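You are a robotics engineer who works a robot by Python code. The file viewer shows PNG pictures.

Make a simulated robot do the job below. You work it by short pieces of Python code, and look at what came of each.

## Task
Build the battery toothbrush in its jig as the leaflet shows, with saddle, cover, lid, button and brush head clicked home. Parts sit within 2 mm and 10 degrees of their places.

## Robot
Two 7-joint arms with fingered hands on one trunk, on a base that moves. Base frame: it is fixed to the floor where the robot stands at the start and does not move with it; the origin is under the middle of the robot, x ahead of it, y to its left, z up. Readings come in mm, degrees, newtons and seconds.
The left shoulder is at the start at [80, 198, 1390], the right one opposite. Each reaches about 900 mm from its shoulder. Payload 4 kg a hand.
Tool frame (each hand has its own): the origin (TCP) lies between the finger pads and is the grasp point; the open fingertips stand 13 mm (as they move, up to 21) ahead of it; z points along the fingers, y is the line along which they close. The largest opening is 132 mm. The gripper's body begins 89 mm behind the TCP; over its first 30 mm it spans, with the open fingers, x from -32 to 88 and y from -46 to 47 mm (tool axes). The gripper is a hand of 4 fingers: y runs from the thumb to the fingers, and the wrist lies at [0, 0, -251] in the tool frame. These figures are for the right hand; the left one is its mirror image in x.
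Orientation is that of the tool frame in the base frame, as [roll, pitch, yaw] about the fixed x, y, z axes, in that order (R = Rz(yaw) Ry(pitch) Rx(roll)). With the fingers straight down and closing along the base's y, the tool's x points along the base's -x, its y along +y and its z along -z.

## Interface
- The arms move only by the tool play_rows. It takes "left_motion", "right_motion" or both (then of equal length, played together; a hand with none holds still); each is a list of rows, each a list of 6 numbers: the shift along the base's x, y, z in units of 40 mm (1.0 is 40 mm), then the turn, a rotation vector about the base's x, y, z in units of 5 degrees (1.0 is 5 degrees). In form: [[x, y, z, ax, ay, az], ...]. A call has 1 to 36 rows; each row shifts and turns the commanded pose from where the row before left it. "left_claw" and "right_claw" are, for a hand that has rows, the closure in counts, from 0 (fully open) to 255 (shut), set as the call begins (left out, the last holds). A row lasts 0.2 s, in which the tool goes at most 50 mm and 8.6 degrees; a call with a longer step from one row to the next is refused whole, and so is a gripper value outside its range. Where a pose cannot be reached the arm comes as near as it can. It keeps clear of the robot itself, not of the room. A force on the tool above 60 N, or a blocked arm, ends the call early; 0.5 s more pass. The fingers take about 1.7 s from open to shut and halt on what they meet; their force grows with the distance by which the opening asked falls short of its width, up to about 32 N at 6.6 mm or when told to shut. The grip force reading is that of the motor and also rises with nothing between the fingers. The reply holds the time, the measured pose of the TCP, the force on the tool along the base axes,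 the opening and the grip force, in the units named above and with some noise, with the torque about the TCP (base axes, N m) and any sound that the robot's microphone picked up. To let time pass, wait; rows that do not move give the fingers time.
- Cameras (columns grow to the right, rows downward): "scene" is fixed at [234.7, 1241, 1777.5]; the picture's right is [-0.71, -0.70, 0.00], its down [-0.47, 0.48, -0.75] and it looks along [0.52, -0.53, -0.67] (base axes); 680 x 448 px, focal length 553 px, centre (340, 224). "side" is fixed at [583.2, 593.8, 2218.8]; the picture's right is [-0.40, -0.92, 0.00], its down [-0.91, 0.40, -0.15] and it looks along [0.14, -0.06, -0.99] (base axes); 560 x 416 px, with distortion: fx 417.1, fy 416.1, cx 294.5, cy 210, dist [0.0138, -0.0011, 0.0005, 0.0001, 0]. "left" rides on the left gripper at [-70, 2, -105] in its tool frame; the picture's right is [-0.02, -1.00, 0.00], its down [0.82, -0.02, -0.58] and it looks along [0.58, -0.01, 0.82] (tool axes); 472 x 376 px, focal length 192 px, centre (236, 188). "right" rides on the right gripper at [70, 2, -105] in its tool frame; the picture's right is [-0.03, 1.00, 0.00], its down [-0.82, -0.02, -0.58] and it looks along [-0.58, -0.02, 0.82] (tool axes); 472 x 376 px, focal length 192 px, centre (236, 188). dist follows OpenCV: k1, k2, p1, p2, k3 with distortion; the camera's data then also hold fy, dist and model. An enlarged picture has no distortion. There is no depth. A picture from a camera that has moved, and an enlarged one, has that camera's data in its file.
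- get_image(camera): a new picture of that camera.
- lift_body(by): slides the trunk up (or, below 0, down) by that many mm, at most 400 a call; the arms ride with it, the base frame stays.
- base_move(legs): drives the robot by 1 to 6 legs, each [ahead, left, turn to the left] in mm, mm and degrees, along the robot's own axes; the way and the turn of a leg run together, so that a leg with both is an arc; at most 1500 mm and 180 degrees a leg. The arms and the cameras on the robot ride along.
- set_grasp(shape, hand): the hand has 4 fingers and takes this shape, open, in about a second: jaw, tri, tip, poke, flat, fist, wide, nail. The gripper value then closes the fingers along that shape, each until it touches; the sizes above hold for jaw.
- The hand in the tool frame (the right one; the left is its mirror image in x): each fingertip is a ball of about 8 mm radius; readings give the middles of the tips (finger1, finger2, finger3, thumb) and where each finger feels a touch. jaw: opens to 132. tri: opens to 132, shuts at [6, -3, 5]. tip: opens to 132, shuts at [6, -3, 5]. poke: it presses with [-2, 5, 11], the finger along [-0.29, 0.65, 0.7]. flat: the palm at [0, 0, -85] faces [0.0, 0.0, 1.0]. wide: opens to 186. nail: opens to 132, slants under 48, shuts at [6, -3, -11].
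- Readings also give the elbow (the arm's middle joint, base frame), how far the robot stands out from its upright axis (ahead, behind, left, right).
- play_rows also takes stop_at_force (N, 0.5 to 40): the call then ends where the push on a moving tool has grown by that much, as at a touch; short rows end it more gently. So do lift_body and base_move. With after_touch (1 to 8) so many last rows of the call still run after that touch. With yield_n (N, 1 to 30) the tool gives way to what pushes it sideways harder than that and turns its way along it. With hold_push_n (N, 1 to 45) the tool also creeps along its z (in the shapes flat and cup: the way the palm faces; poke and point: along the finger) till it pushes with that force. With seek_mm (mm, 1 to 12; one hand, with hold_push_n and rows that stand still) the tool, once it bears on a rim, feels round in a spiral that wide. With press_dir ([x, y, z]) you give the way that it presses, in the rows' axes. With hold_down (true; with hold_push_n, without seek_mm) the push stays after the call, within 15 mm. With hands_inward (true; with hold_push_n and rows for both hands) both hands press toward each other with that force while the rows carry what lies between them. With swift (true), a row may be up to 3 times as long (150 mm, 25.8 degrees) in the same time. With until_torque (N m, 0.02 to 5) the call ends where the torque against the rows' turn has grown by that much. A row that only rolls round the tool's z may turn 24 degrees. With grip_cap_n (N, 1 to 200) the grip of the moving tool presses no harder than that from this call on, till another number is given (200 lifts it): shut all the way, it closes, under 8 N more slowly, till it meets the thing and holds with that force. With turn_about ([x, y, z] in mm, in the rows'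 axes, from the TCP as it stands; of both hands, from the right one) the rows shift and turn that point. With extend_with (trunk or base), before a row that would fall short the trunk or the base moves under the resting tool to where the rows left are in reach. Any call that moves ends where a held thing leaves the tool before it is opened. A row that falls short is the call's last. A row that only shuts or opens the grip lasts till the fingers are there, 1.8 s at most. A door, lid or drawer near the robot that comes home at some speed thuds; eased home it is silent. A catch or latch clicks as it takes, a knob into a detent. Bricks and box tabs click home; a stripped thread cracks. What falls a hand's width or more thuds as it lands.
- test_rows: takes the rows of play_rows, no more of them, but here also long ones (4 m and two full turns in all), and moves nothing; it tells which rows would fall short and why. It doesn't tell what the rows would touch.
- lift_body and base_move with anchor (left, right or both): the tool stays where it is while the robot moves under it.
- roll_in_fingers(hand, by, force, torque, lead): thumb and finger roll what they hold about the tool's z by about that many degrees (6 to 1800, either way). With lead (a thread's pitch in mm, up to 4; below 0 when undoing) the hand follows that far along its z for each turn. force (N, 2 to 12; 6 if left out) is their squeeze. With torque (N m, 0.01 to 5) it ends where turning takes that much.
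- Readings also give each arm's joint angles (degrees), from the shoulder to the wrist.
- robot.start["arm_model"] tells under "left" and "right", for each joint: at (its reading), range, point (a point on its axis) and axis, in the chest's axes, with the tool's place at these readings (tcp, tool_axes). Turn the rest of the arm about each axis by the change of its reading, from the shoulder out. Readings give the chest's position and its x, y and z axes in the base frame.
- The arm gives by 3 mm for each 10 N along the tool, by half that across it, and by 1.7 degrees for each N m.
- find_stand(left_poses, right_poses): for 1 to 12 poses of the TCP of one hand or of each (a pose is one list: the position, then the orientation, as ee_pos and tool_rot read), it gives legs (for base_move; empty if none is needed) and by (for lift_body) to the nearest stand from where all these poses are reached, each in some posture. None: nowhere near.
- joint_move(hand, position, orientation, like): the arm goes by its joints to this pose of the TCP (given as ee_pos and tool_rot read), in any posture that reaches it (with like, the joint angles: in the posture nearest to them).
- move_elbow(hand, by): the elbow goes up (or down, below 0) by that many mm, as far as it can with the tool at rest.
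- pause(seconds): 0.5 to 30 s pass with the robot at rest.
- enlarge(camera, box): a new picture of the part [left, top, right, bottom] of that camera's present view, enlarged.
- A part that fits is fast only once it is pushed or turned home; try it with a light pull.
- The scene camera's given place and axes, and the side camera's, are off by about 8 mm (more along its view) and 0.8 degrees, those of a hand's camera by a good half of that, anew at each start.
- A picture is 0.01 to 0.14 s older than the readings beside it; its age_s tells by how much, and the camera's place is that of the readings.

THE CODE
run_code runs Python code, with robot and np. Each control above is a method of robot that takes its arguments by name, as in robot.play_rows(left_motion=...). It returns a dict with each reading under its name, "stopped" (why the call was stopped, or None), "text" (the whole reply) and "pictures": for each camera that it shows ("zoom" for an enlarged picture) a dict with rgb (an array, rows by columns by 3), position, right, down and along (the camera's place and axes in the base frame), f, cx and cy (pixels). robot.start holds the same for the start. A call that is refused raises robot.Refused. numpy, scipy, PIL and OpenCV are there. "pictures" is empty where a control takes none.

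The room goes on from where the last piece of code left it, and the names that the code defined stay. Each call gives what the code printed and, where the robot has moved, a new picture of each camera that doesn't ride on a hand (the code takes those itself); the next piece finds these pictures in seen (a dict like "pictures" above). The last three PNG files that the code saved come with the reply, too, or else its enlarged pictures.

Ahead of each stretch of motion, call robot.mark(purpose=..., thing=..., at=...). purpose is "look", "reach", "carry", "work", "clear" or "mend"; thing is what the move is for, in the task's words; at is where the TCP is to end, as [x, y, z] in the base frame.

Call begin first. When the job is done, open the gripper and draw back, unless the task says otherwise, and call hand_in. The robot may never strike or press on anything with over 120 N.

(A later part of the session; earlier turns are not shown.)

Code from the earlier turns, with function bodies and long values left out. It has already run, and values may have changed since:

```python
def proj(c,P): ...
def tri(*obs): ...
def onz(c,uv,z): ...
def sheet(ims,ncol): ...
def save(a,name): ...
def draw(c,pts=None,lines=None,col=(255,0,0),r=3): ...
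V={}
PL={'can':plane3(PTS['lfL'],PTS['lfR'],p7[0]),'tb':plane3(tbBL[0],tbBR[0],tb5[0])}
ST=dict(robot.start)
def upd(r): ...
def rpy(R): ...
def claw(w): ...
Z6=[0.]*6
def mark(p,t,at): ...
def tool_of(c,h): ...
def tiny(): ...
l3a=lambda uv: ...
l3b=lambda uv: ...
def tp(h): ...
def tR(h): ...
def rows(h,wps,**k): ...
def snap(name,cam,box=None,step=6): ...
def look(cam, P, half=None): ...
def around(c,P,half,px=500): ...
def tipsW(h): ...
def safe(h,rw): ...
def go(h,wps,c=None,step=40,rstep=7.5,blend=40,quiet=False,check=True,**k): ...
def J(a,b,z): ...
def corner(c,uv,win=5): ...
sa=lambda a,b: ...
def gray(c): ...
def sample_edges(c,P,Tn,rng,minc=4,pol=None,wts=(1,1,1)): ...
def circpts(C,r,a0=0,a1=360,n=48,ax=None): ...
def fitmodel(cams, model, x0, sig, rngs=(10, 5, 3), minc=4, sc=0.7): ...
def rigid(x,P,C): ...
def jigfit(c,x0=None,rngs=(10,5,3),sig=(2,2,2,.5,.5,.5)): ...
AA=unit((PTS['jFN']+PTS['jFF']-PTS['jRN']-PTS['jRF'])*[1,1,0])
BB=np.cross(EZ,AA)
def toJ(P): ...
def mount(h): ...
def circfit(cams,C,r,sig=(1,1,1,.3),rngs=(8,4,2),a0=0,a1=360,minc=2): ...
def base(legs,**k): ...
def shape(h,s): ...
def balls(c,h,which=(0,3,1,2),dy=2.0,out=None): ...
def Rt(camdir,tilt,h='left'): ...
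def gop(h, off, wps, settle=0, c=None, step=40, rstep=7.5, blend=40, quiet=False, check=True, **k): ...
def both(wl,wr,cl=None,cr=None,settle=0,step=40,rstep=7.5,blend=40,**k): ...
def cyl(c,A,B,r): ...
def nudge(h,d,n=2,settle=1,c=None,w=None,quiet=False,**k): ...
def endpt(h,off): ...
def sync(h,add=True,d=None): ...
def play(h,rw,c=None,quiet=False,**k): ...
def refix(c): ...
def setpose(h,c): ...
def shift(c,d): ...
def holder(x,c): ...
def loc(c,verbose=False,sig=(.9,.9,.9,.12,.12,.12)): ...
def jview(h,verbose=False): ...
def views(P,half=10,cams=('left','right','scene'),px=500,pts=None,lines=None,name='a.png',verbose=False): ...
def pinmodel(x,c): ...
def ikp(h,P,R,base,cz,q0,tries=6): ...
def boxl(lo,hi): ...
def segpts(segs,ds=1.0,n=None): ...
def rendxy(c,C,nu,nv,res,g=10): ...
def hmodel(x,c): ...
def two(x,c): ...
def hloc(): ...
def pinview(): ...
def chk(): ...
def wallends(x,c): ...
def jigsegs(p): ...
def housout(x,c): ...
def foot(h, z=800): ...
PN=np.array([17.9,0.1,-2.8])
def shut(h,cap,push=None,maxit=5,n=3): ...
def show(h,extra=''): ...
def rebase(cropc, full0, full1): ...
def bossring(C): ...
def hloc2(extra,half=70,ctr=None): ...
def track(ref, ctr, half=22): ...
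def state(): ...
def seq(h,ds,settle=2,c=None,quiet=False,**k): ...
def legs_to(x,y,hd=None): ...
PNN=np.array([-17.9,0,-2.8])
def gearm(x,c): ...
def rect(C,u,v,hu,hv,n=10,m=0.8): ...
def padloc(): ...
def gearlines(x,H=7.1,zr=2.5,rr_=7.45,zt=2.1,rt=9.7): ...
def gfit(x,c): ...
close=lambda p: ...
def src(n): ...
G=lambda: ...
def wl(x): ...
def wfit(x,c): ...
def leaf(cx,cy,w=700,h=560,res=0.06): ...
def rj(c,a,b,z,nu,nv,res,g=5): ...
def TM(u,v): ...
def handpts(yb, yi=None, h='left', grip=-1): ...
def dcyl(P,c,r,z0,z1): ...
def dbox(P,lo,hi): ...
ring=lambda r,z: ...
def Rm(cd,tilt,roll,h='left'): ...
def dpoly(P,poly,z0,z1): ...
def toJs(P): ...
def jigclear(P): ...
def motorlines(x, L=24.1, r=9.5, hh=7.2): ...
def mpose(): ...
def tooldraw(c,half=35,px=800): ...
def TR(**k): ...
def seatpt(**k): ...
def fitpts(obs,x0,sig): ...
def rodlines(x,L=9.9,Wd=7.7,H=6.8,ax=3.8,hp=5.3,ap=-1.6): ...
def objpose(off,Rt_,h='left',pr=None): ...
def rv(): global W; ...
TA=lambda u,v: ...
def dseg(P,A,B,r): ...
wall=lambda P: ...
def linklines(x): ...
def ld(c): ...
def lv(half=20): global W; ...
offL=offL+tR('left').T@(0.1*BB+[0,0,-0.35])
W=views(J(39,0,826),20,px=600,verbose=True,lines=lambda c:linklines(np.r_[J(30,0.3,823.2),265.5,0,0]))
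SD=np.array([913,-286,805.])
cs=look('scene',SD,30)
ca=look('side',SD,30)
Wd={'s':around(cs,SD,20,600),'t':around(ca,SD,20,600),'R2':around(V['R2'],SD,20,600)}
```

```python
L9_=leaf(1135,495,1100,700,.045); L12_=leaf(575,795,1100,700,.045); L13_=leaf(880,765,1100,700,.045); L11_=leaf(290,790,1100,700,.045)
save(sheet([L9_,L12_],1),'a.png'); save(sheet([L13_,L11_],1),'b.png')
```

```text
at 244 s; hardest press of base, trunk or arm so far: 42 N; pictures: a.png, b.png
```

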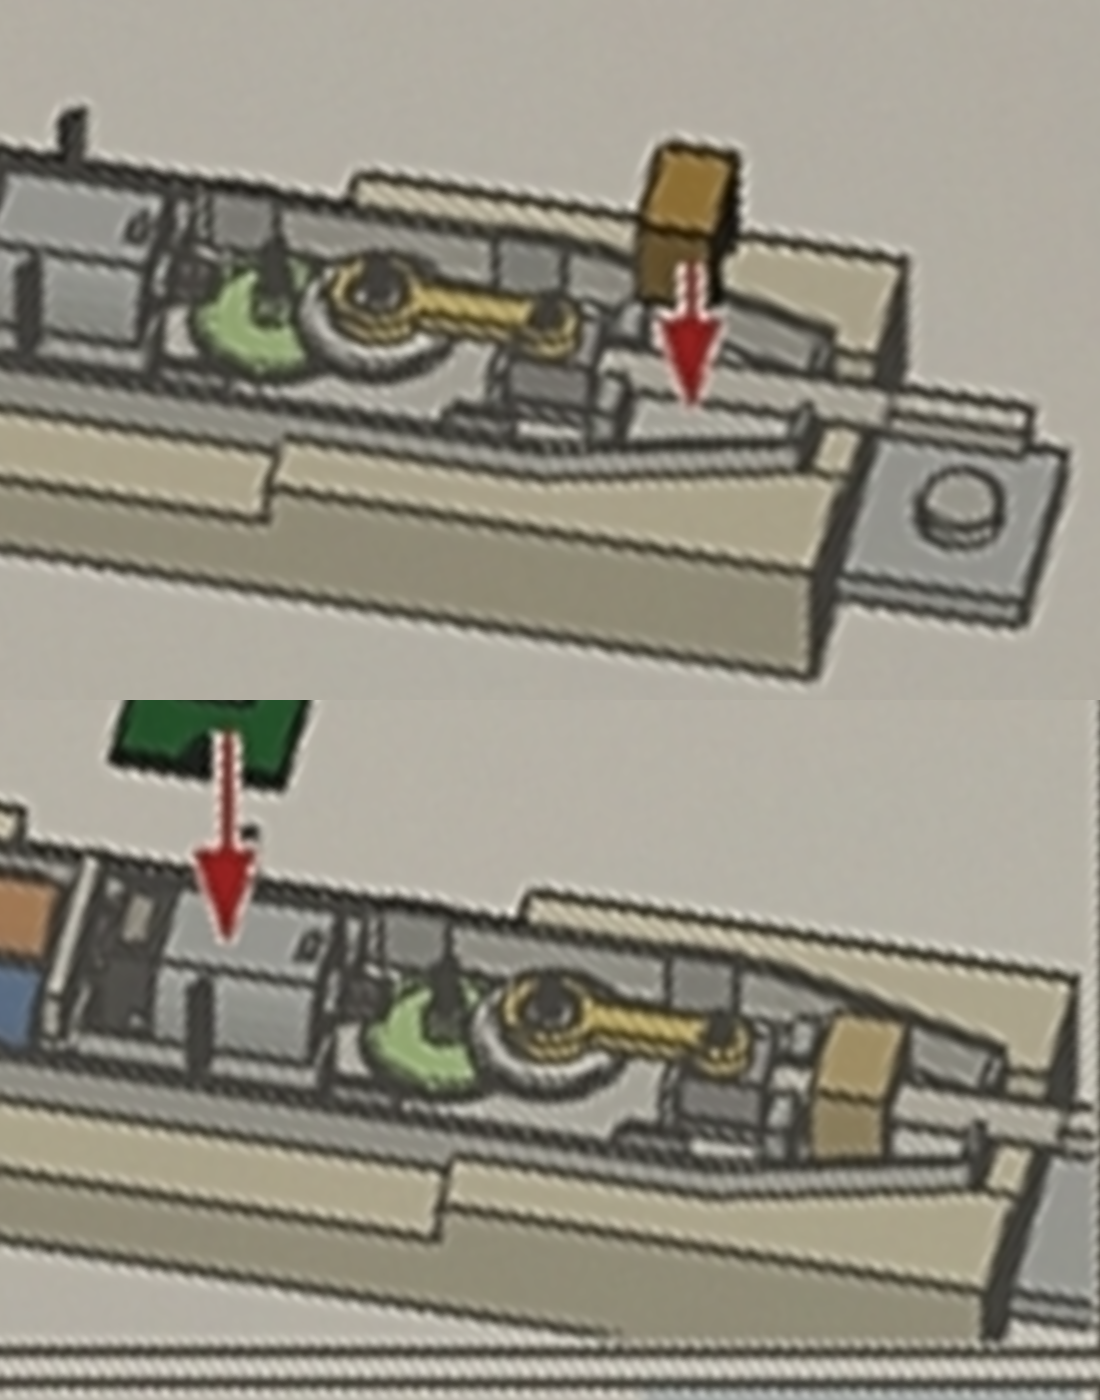

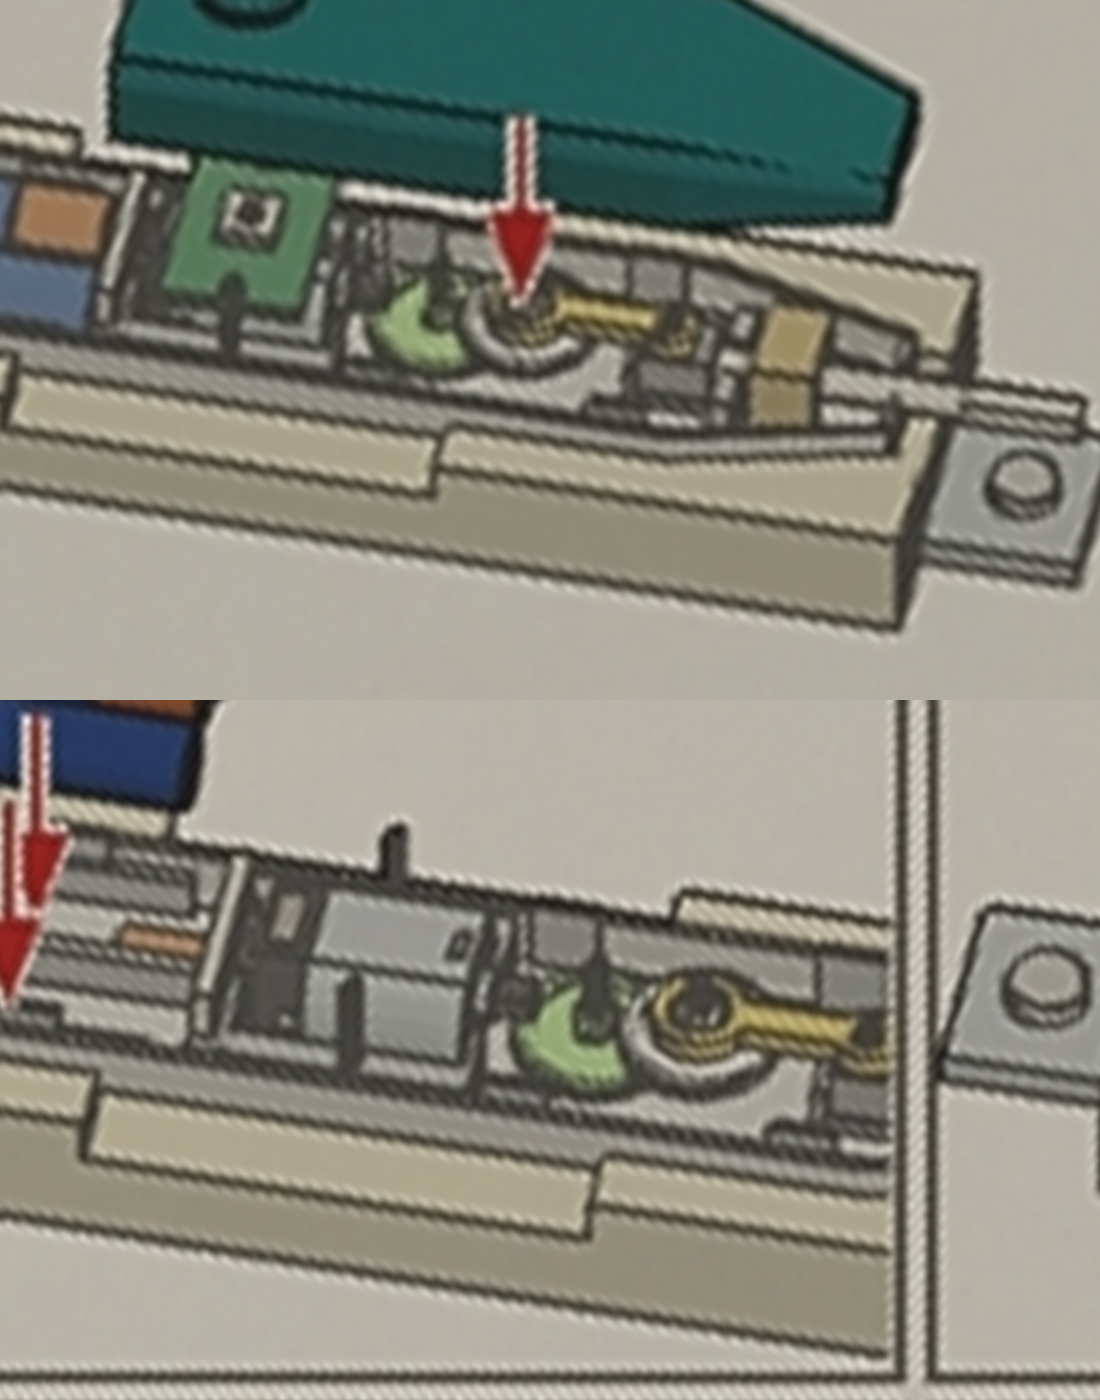

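```python
print(V['R2']['position'])
save(sheet([rendxy(ca,(912,-287,811.5),600,600,0.06,5),rendxy(V['R2'],(912,-287,811.5),600,600,0.06,5),rendxy(V['CA'],(912,-287,811.5),600,600,0.06,5)],3),'a.png')
print(PL.keys()); 
for k in PL: print(k,PL[k])
```

```text
[ 842.17 -312.53 1043.49]
dict_keys(['can', 'tb'])
can {'o': array([972.26, 197.57, 806.59]), 'u': array([-0.08, -1.  , -0.  ]), 'v': array([ 0.5 , -0.04,  0.86]), 'n': array([-0.86,  0.07,  0.5 ])}
tb {'o': array([1043.  , 1180.96,  807.33]), 'u': array([-0.09, -1.  ,  0.  ]), 'v': array([ 0.5 , -0.04,  0.86]), 'n': array([-0.86,  0.08,  0.5 ])}
at 244 s; hardest press of base, trunk or arm so far: 42 N; pictures: a.png
```

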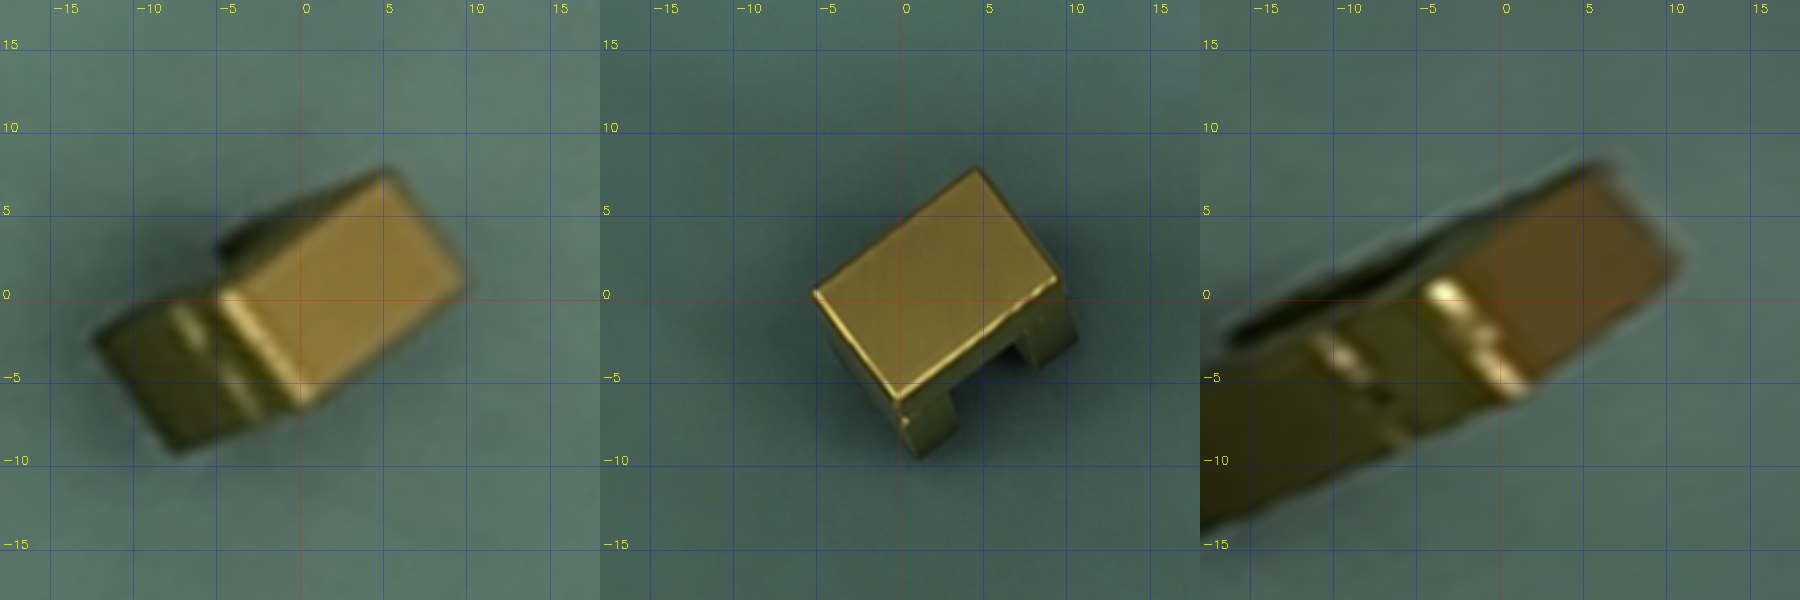

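```python
CT=np.array([946,316,808.]); Wc={'s':around(V['CA'],CT,(45,30),900),'t':around(V['SA'],CT,(45,30),900)}
ims=[Wc['s'],Wc['t']]
for k in ['L2','L3','L8','L9']:
    c=V[k]
    if (CT-c['position'])@c['along']>30:
        u=proj(c,CT)
        if 0<u[0]<c['rgb'].shape[1] and 0<u[1]<c['rgb'].shape[0]: print(k,c['position']); Wc[k]=around(c,CT,(45,30),900); ims.append(Wc[k])
save(sheet(ims,2),'a.png')
cS=look('scene',J(-52,0,820),45); cT=look('side',J(-52,0,820),45)
print(toJ(V['L14']['position']))
ims=[rj(V['L14'],-52,0,821.4,900,560,0.07),rj(W['right_full'],-52,0,821.4,900,560,0.07),rj(cS,-52,0,821.4,900,560,0.07),rj(cT,-52,0,821.4,900,560,0.07)]
save(sheet(ims,2),'b.png')
save(sheet([leaf(1480,485,1100,700,.045),leaf(180,745,1100,700,.045)],1),'c.png')
```

```text
L2 [ 934.53  263.54 1061.61]
L8 [773.58 460.93 983.56]
L9 [777.87 465.74 944.87]
[ 69.68   3.73 917.44]
at 244 s; hardest press of base, trunk or arm so far: 42 N; pictures: a.png, b.png, c.png
```

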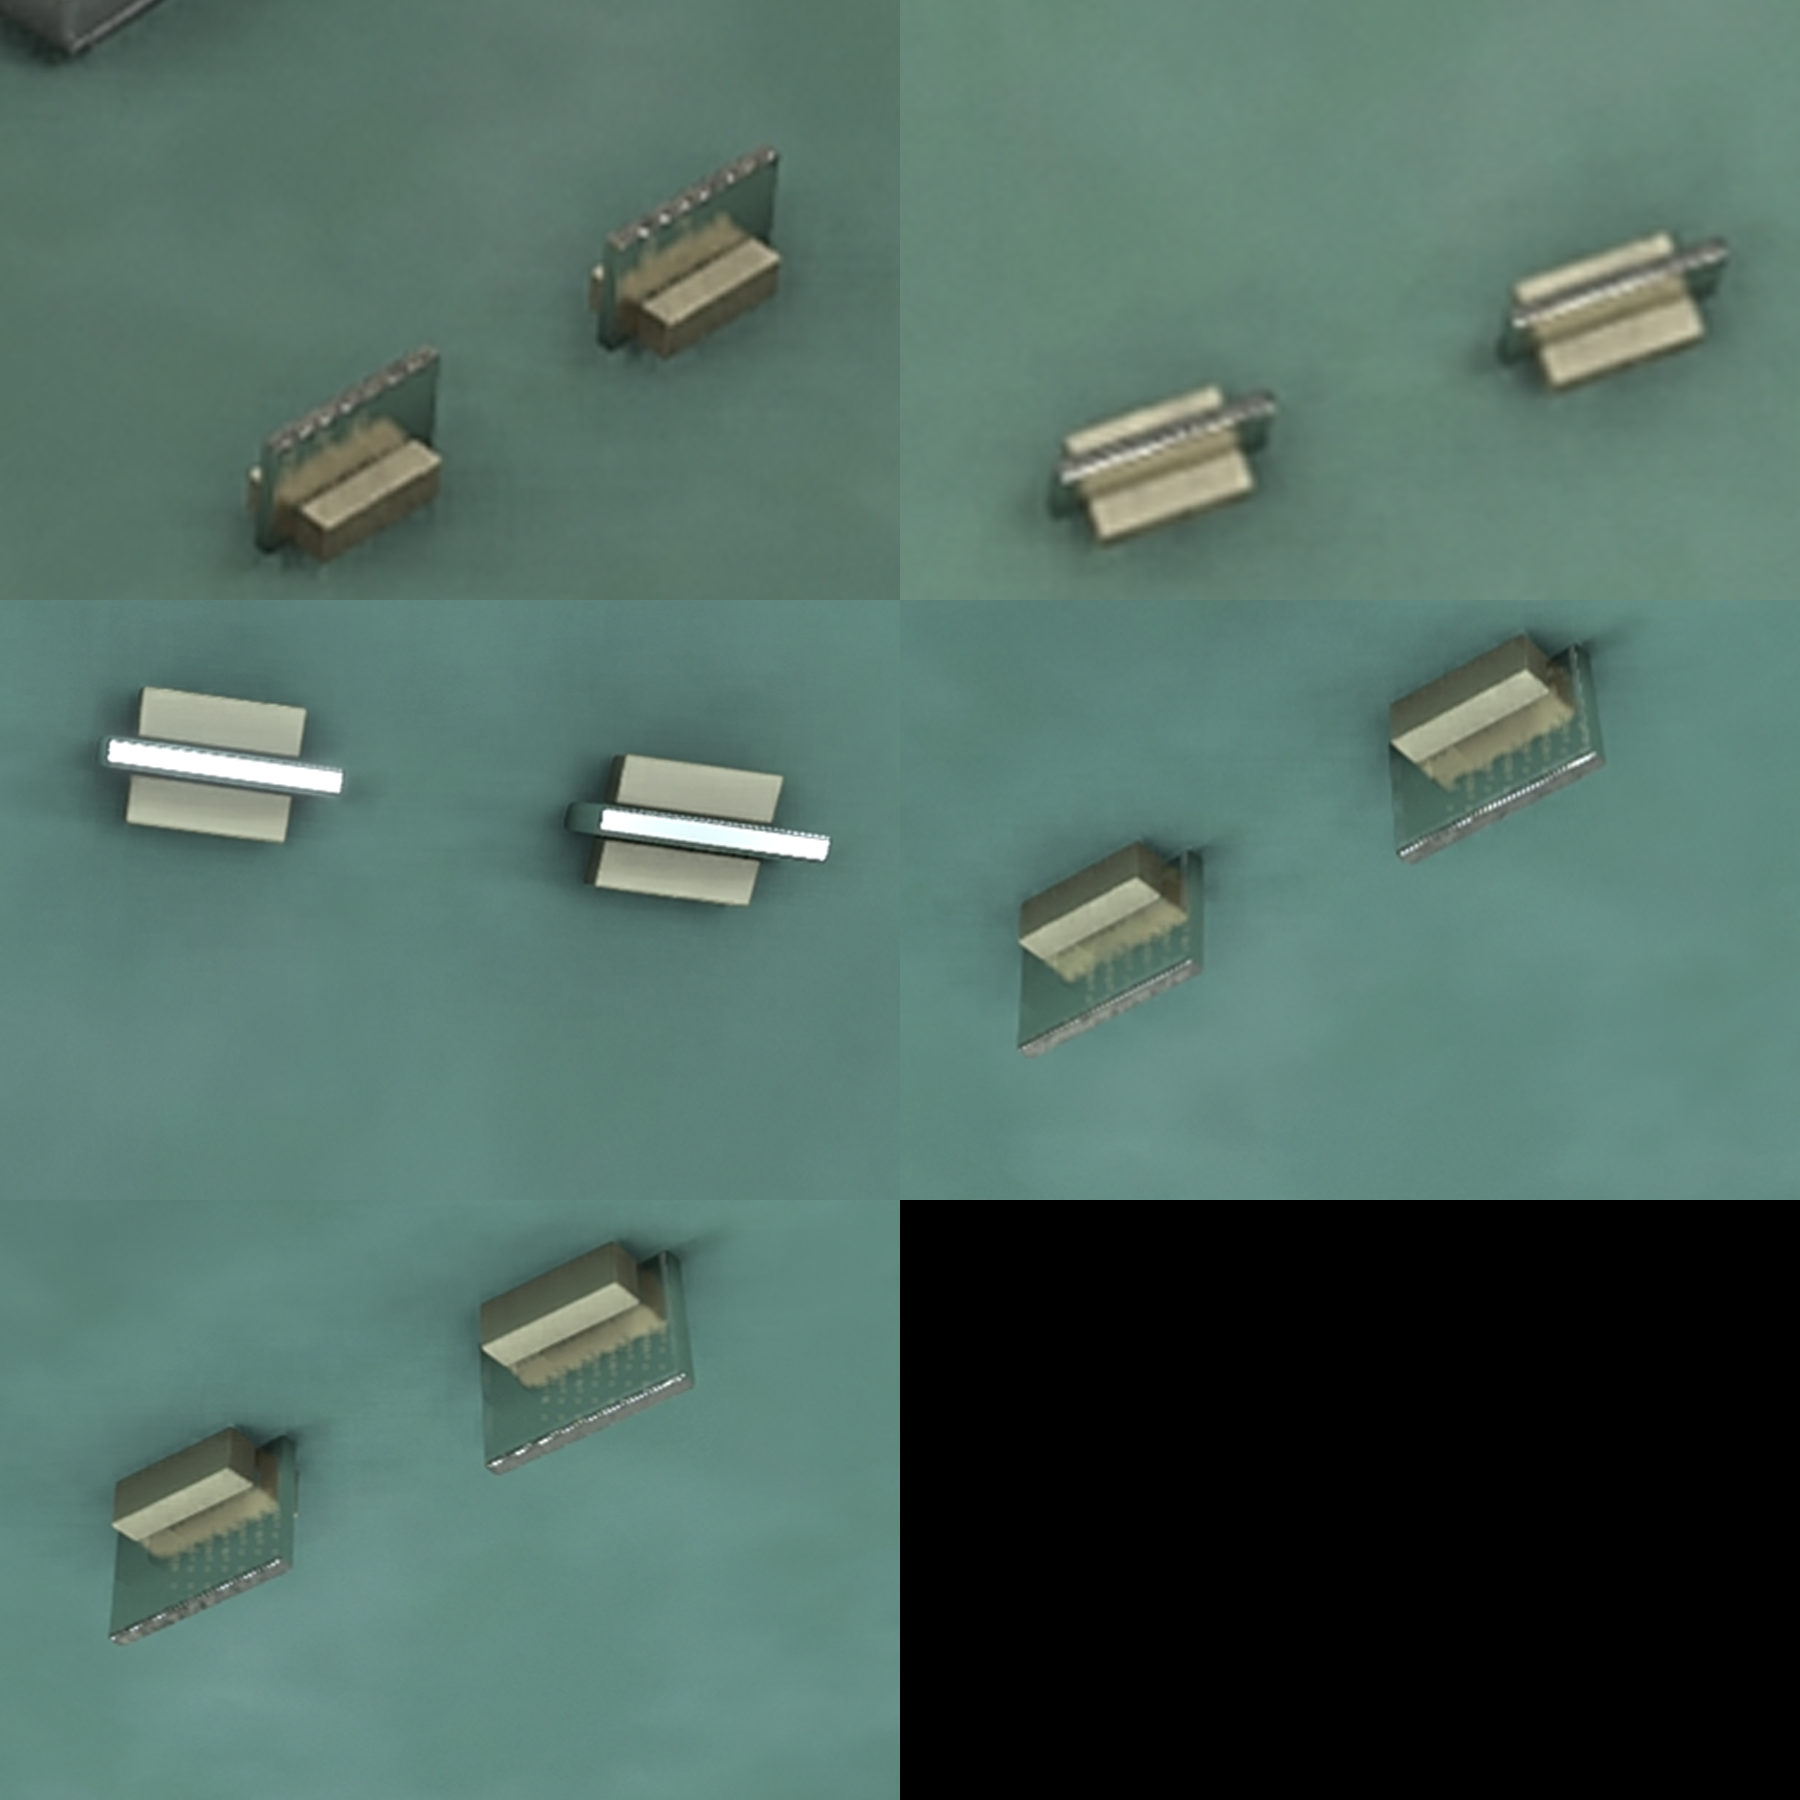

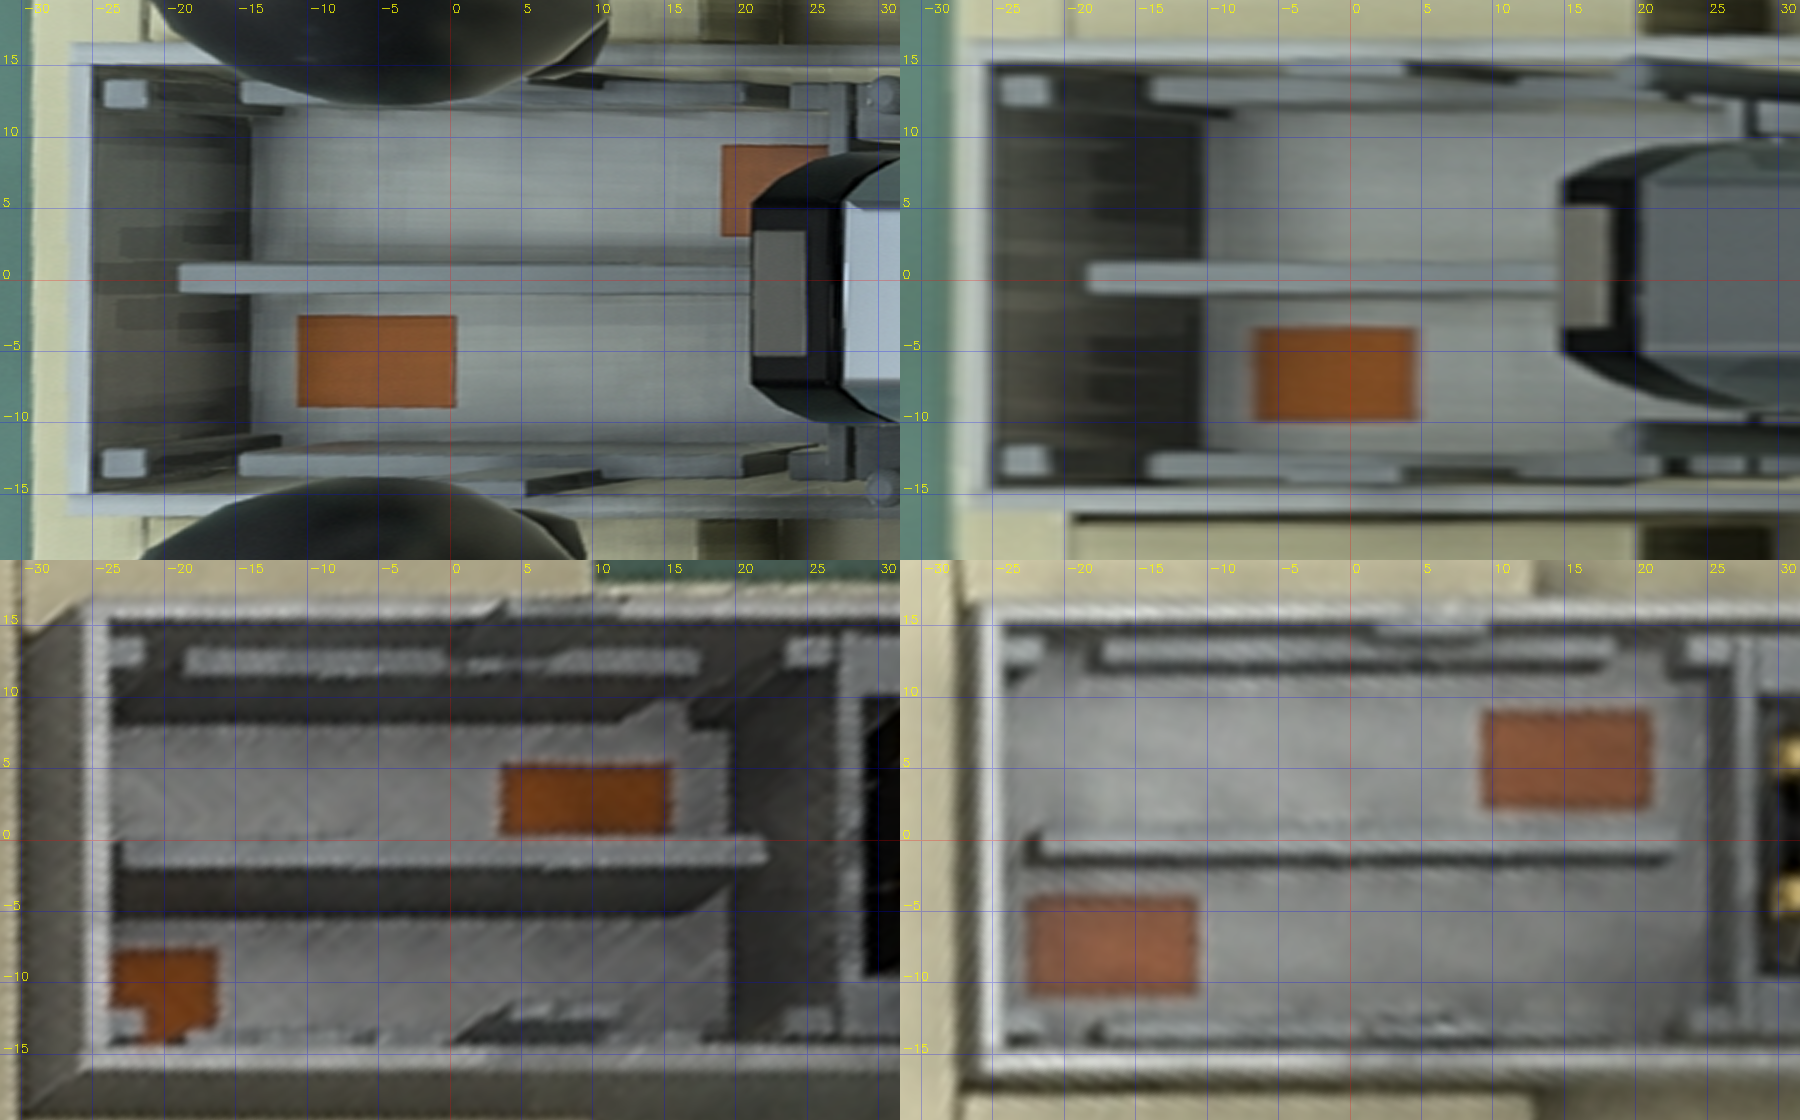

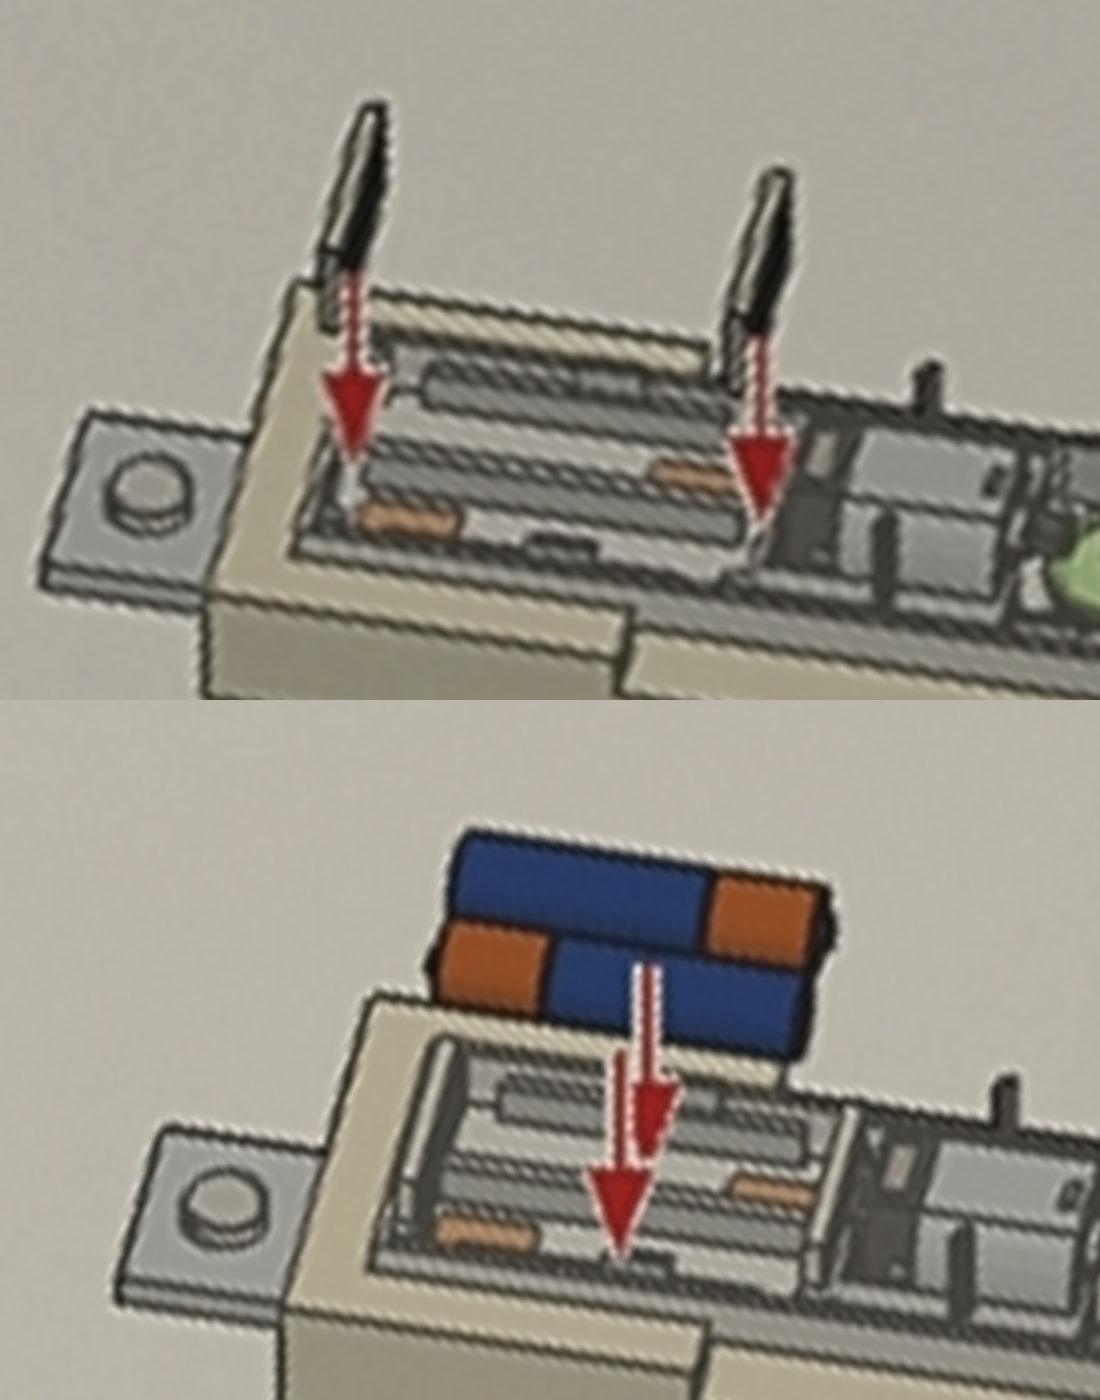

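```python
def TC(**k): return tri(*[(Wc[n],u) for n,u in k.items()])
a1=TC(s=(270,441),t=(163,471),L2=(829,248),L8=(702,160),L9=(690,181)); a2=TC(s=(435,350),t=(374,402),L2=(601,219),L8=(500,259),L9=(490,269))
b1=TC(s=(614,240),t=(615,320),L2=(343,181),L8=(300,367),L9=(288,365)); b2=TC(s=(775,152),t=(824,247),L2=(106,151),L8=(122,452),L9=(113,440))
for x in(a1,a2,b1,b2): print(x)
CA_=(a1[0]+a2[0])/2; CB_=(b1[0]+b2[0])/2; print(CA_,CB_,np.linalg.norm(a1[0]-a2[0]),np.degrees(np.arctan2(*(a2[0]-a1[0])[[1,0]])),np.degrees(np.arctan2(*(b2[0]-b1[0])[[1,0]])))
PNr=np.array([-17.9,0,-2.8]); PNNr=np.array([17.9,0,-2.8])
ST_=np.array([912.85,-289.2,812.1]); RSd=Rt(-142.6,-3,'right')
B=ST['robot x, y, heading']
print(ikp('right',ST_-[0,0,2.5]-RSd@PNr,RSd,B,1288,np.array(ST['right_joint angles'])))
print(ikp('right',J(67,0,823.3)-Rt(-94.84,-3,'right')@PNr,Rt(-94.84,-3,'right'),B,1288,np.array(ST['right_joint angles'])))
print(ikp('left',CA_-Rt(175,3)@PNN,Rt(175,3),B,1288,np.array(ST['left_joint angles'])))
for a,off,tl in ((-75,PNN,3),(-27,PN,-3),(-75,PN,-3)):
    print(ikp('left',J(a,0,824.5)-Rt(85.16,tl)@off,Rt(85.16,tl),B,1288,np.array(ST['left_joint angles'])))
tiny()
```

```text
(array([940.61, 350.72, 813.86]), [0.22, 0.49, 0.05, 0.79, 0.44])
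(array([938.56, 328.16, 813.55]), [0.18, 0.32, 0.31, 0.56, 0.37])
(array([936.5 , 303.05, 813.91]), [0.15, 0.56, 0.1, 0.93, 0.32])
(array([934.54, 280.3 , 813.43]), [0.37, 0.2, 0.28, 0.64, 0.48])
[939.58 339.44 813.7 ] [935.52 291.67 813.67] 22.65130601814956 -95.17723748069591 -94.92451625378176
(array([ 18.59,  19.66,  27.59,  52.35, 132.58, 126.32, -15.46]), np.float64(0.009231784156970669), array([1388.2 , 1288.1 , 1130.06, 1042.88, 1023.74, 1058.8 ,  988.9 ]))
(array([-33.93, -14.34,  57.63,  61.59, 126.51, 135.82, -17.17]), np.float64(0.002778500050913211), array([1388.2 , 1288.1 , 1125.26, 1028.17, 1018.61, 1072.5 , 1002.59]))
(array([   8.92,    5.14,   48.2 ,   45.58,   40.55, -118.41,  -59.54]), np.float64(0.002973549447928372), array([1388.6 , 1288.5 , 1121.3 , 1050.31, 1030.16, 1062.91,  993.  ]))
(array([  -4.68,  -28.96,   59.84,   76.54,   54.94, -136.93, -123.17]), np.float64(0.0012090090516844467), array([1388.6 , 1288.5 , 1141.39, 1015.98, 1011.1 , 1073.7 , 1003.8 ]))
(array([ -11.07,  -28.09,   60.14,   75.15,   49.45, -137.95, -117.92]), np.float64(0.0008269033206743193), array([1388.6 , 1288.5 , 1140.19, 1017.18, 1011.89, 1073.7 , 1003.79]))
(array([  -3.03,  -28.46,   58.71,   77.53,   49.63, -138.29, -125.76]), np.float64(0.001405969750388713), array([1388.6 , 1288.5 , 1140.68, 1014.01, 1009.81, 1073.7 , 1003.79]))
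at 244 s; hardest press of base, trunk or arm so far: 42 N; pictures: z.png
```

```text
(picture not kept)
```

```python
GS=ST_-[0,0,2.6]; RC=Rt(175.1,3); GC=CB_-[0,0,2.7]
mark('reach','saddle and contact plate',GS-RSd@PNr)
shape('right','nail')
p0=tp('left')
both([(p0+[0,0,35],tR('left')),(np.array([880,215,875]),Rt(135,3)),(GC-RC@PNN+[0,0,45],RC),(GC-RC@PNN+[0,0,17],RC)],
     [(np.array([850,-215,895]),Rt(-125,-2,'right')),(GS-RSd@PNr+[0,0,50],RSd),(GS-RSd@PNr+[0,0,18],RSd)],cl=claw(24),cr=claw(14),settle=3,blend=22)
print(ST['left_fingertips'],ST['right_fingertips'])
cl_=look('left',GC,50); cr_=look('right',GS,40)
def npt(c,h,off): p,R=tool_of(c,h); return p+R@off
cl1=around(cl_,GC,(26,20),900); cr1=around(cr_,GS,(26,20),900)
save(sheet([draw(cl1,[b1[0],b2[0],npt(cl_,'left',PNN)],r=8),draw(cr1,[ST_,npt(cr_,'right',PNr)],r=8)],2),'a.png')
```

```text
nail [[17.5, 74.0, 5.5], [-18.0, 73.8, 5.3], [-18.1, -73.6, 4.9], [18.2, -74.6, 4.3]] 131.8 None
l t 248.8 P [952.92 288.04 825.11] rpy [-179.97   -3.37   -5.05] F [-0.3, 0.0, -1.1] T [0.02, -0.02, -0.02] w 23.1 g 0.1 stop: None 
   > left_mean force: [0.26, -0.22, -0.12]
r t 248.8 P [ 898.1  -301.04  825.03] rpy [ 179.93   -3.02 -142.62] F [0.0, -0.3, -0.2] T [0.02, 0.0, 0.0] w 13.1 g 0.0 stop: None 
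   > right_mean force: [-0.08, 0.3, 0.19]
[[-18.3, 20.2, -11.3], [18.0, 20.2, -10.5], [18.5, -20.0, -10.0], [-19.0, -19.9, -10.6]] [[17.9, 14.4, -11.3], [-18.2, 13.8, -11.0], [-17.6, -13.8, -10.6], [17.8, -15.3, -10.7]]
at 249 s; hardest press of base, trunk or arm so far: 42 N; pictures: scene, side, a.png
```

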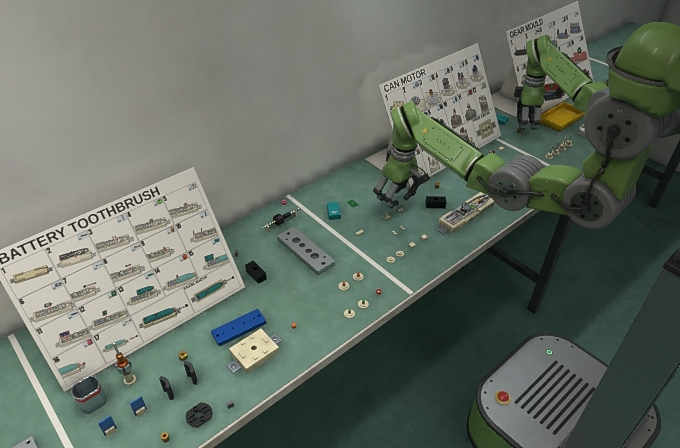

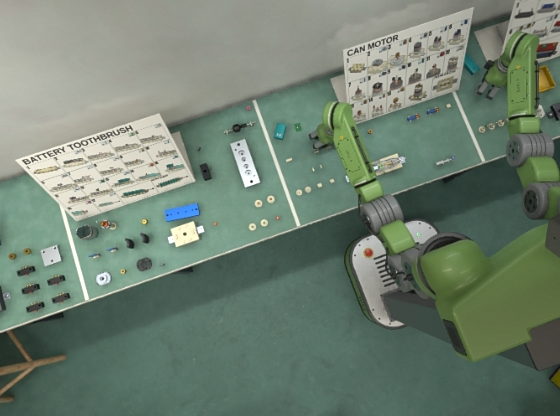

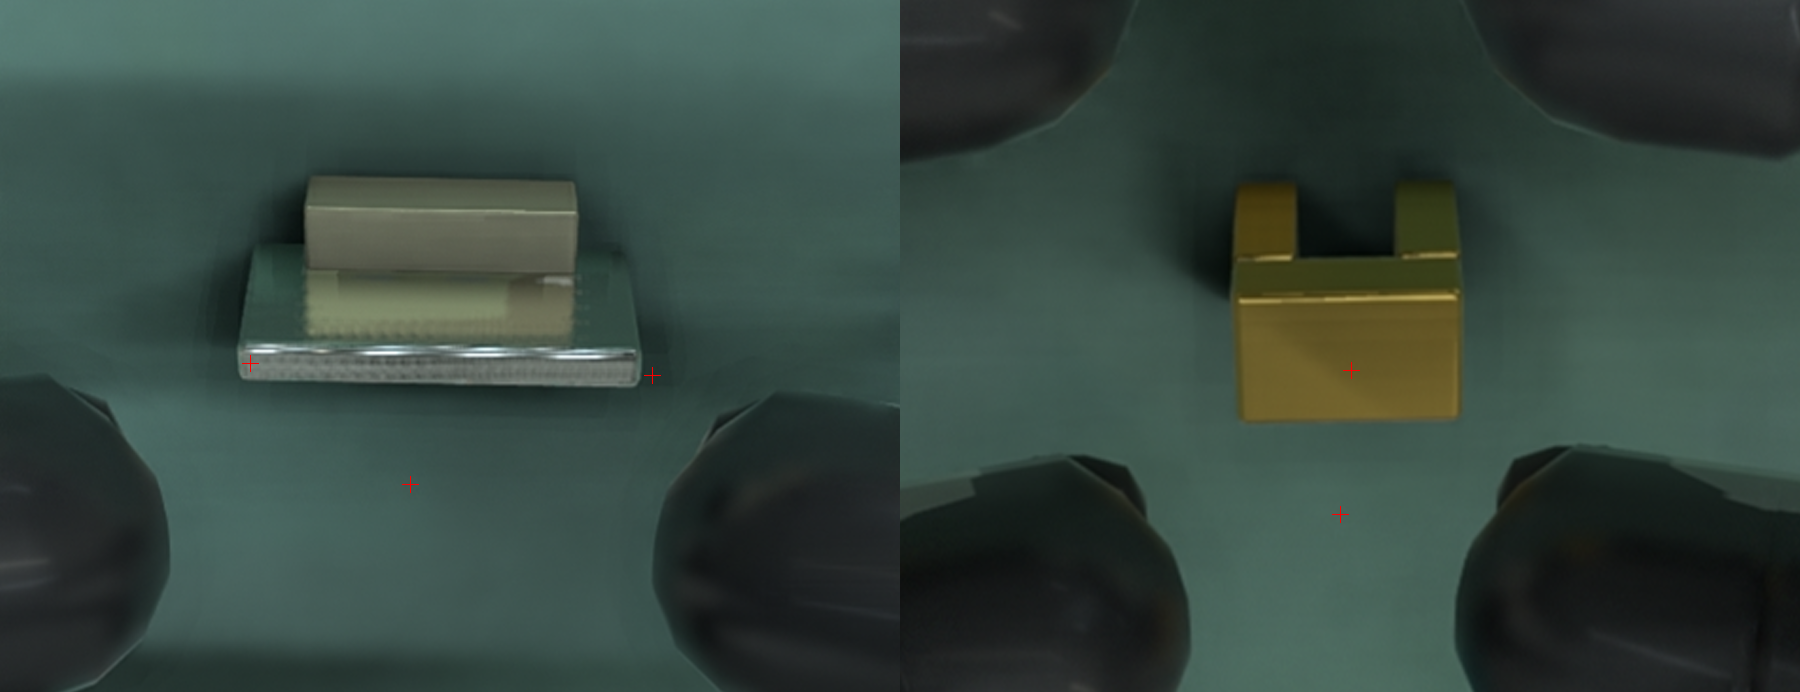

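```python
PNr=np.array([-17.9,-0.8,-2.8]); PNNr=np.array([17.9,-0.8,-2.8])
cs_=np.array([onz(cr1,u,812.1) for u in[(337,291),(562,290),(561,421),(340,422)]]); dr=(tool_of(cr_,'right')[0]-tp('right'))*[1,1,0]
STc=cs_.mean(0)-dr; v=cs_[1]-cs_[0]+cs_[2]-cs_[3]; hds=np.degrees(np.arctan2(v[1],v[0])); print(STc,hds,np.linalg.norm(cs_-np.roll(cs_,1,0),axis=1),dr)
e1=onz(cl1,(240,361),813.7); e2=onz(cl1,(641,369),813.7); dl=(tool_of(cl_,'left')[0]-tp('left'))*[1,1,0]
CBc=(e1+e2)/2-dl; hdc=np.degrees(np.arctan2(*(e2-e1)[[1,0]])); print(CBc,np.linalg.norm(e1-e2),hdc,dl)
RC=Rt(hdc+90,3); RSd=Rt(hds+90,-3,'right'); print(rpy(RC),rpy(RSd))
```

```text
[ 912.06 -289.49  812.1 ] 126.24525190504374 [ 8.87 12.58  8.86 12.74] [ 0.08 -0.28  0.  ]
[934.97 291.18 813.7 ] 22.75004353410142 85.1810050514433 [ 0.26 -0.05  0.  ]
[180.    -3.    -4.82] [-180.     -3.   -143.75]
at 249 s; hardest press of base, trunk or arm so far: 42 N; pictures: none, as the robot has not moved
```

```python
GS=STc-[0,0,2.6]; GC=CBc-[0,0,2.7]
both([(GC-RC@PNN+[0,0,8],RC),(GC-RC@PNN,RC)],[(GS-RSd@PNr+[0,0,8],RSd),(GS-RSd@PNr,RSd)],settle=2,step=5,blend=3,stop_at_force=2.5)
cl_=look('left',GC,50); cr_=look('right',GS,40)
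cl1=around(cl_,GC,(26,20),900); cr1=around(cr_,GS,(26,20),900)
save(sheet([draw(cl1,[npt(cl_,'left',PNN)],r=8),draw(cr1,[npt(cr_,'right',PNr)],r=8)],2),'a.png')
print(npt(cl_,'left',PNN),tp('left')+tR('left')@PNN,npt(cr_,'right',PNr),tp('right')+tR('right')@PNr)
```

```text
l t 250.4 P [953.17 291.48 809.56] rpy [-179.9    -3.19   -4.64] F [-0.3, 0.3, -0.5] T [-0.03, 0.0, -0.01] w 23.1 g 0.1 stop: None 
   > left_mean force: [0.28, 0.27, 0.13]
r t 250.4 P [ 897.75 -298.84  807.95] rpy [-179.72   -3.02 -143.81] F [0.7, -0.7, 0.3] T [0.0, 0.0, -0.01] w 13.1 g 0.1 stop: None 
   > right_mean force: [0.19, -0.55, 0.14]
[934.94 292.75 810.18] [935.2  292.93 811.36] [ 913.04 -289.11  809.36] [ 912.76 -288.83  809.81]
at 250 s; hardest press of base, trunk or arm so far: 42 N; pictures: scene, side, a.png
```

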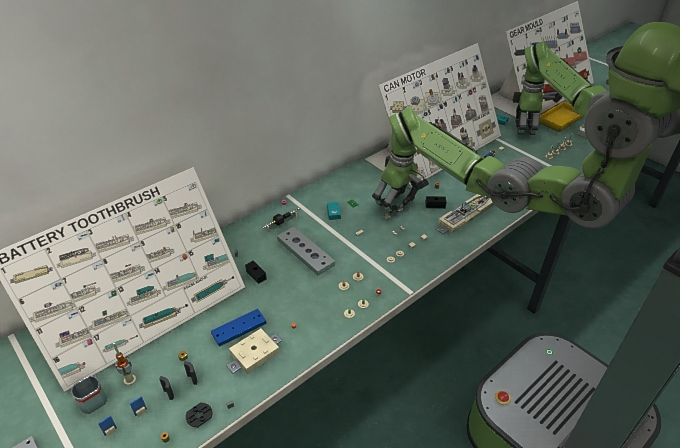

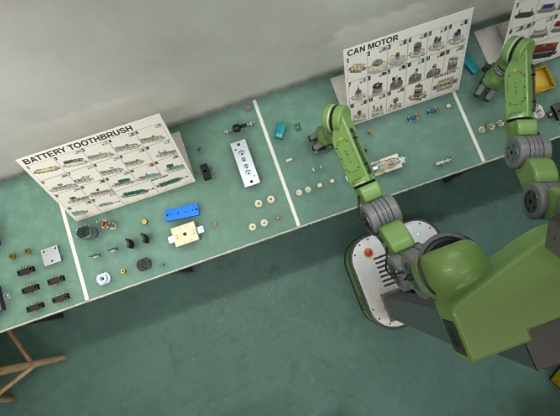

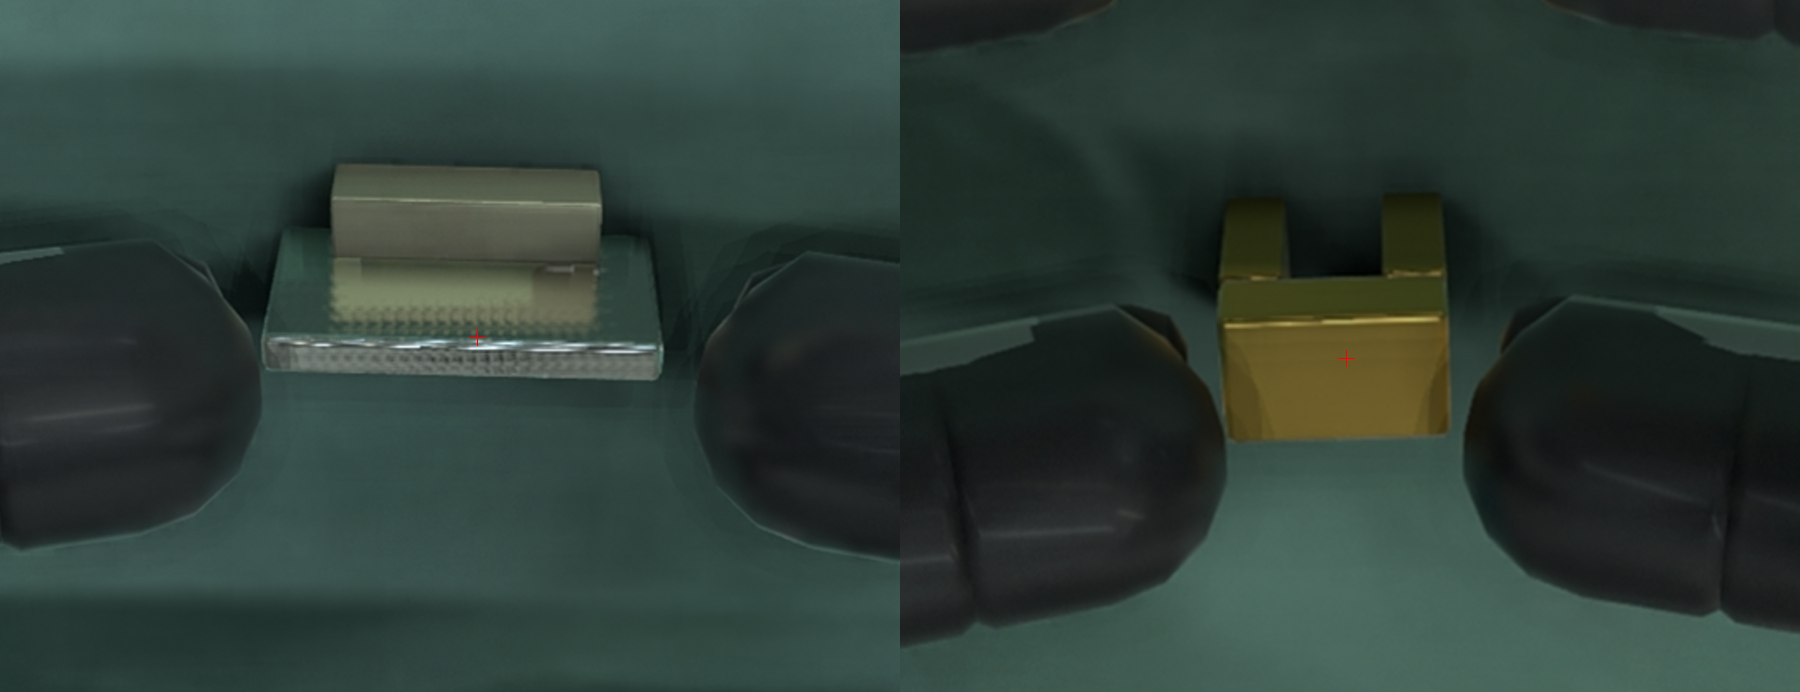

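```python
def play2(rl,rr,cl=None,cr=None,**k):
    a={}
    if cl is not None: a['left_claw']=int(cl)
    if cr is not None: a['right_claw']=int(cr)
    r=upd(robot.play_rows(left_motion=rl,right_motion=rr,**a,**k))
    sync('left',d=np.sum(rl,0)[:3]*40); sync('right',d=np.sum(rr,0)[:3]*40); show('left'); show('right'); return r
play2([Z6]*7,[Z6]*7,255,255,grip_cap_n=6)
print(ST['left_fingertips'],ST['right_fingertips'])
cl_=look('left',GC,50); cr_=look('right',GS,40)
cl1=around(cl_,GC,(26,20),900); cr1=around(cr_,GS,(26,20),900)
save(sheet([cl1,cr1],2),'a.png')
```

```text
l t 252.6 P [952.88 291.43 809.58] rpy [-179.88   -3.17   -4.66] F [0.1, 0.2, 2.2] T [-0.01, -0.01, -0.02] w 9.0 g 6.5 stop: None 
   > left_mean force: [0.01, 0.14, 0.8]
   > left_touch: [[-17.6, 11.9, -3.0], -, -, [-17.5, -10.2, -5.2]]
r t 252.6 P [ 897.97 -299.07  807.9 ] rpy [-179.69   -2.83 -143.72] F [0.0, 0.1, 1.2] T [0.03, -0.03, 0.04] w 2.3 g 6.3 stop: None 
   > right_mean force: [0.14, 0.09, 1.18]
   > right_touch: [-, [-18.7, 6.0, -4.9], [-18.1, -7.6, -3.7], -]
[[-18.0, 17.1, -11.6], [18.0, 5.8, -12.1], [17.1, -6.0, -12.4], [-19.8, -16.0, -11.0]] [[18.6, 6.1, -12.0], [-17.7, 11.1, -10.9], [-18.6, -12.5, -11.1], [18.3, -6.3, -11.7]]
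at 253 s; hardest press of base, trunk or arm so far: 42 N; pictures: scene, side, a.png
```

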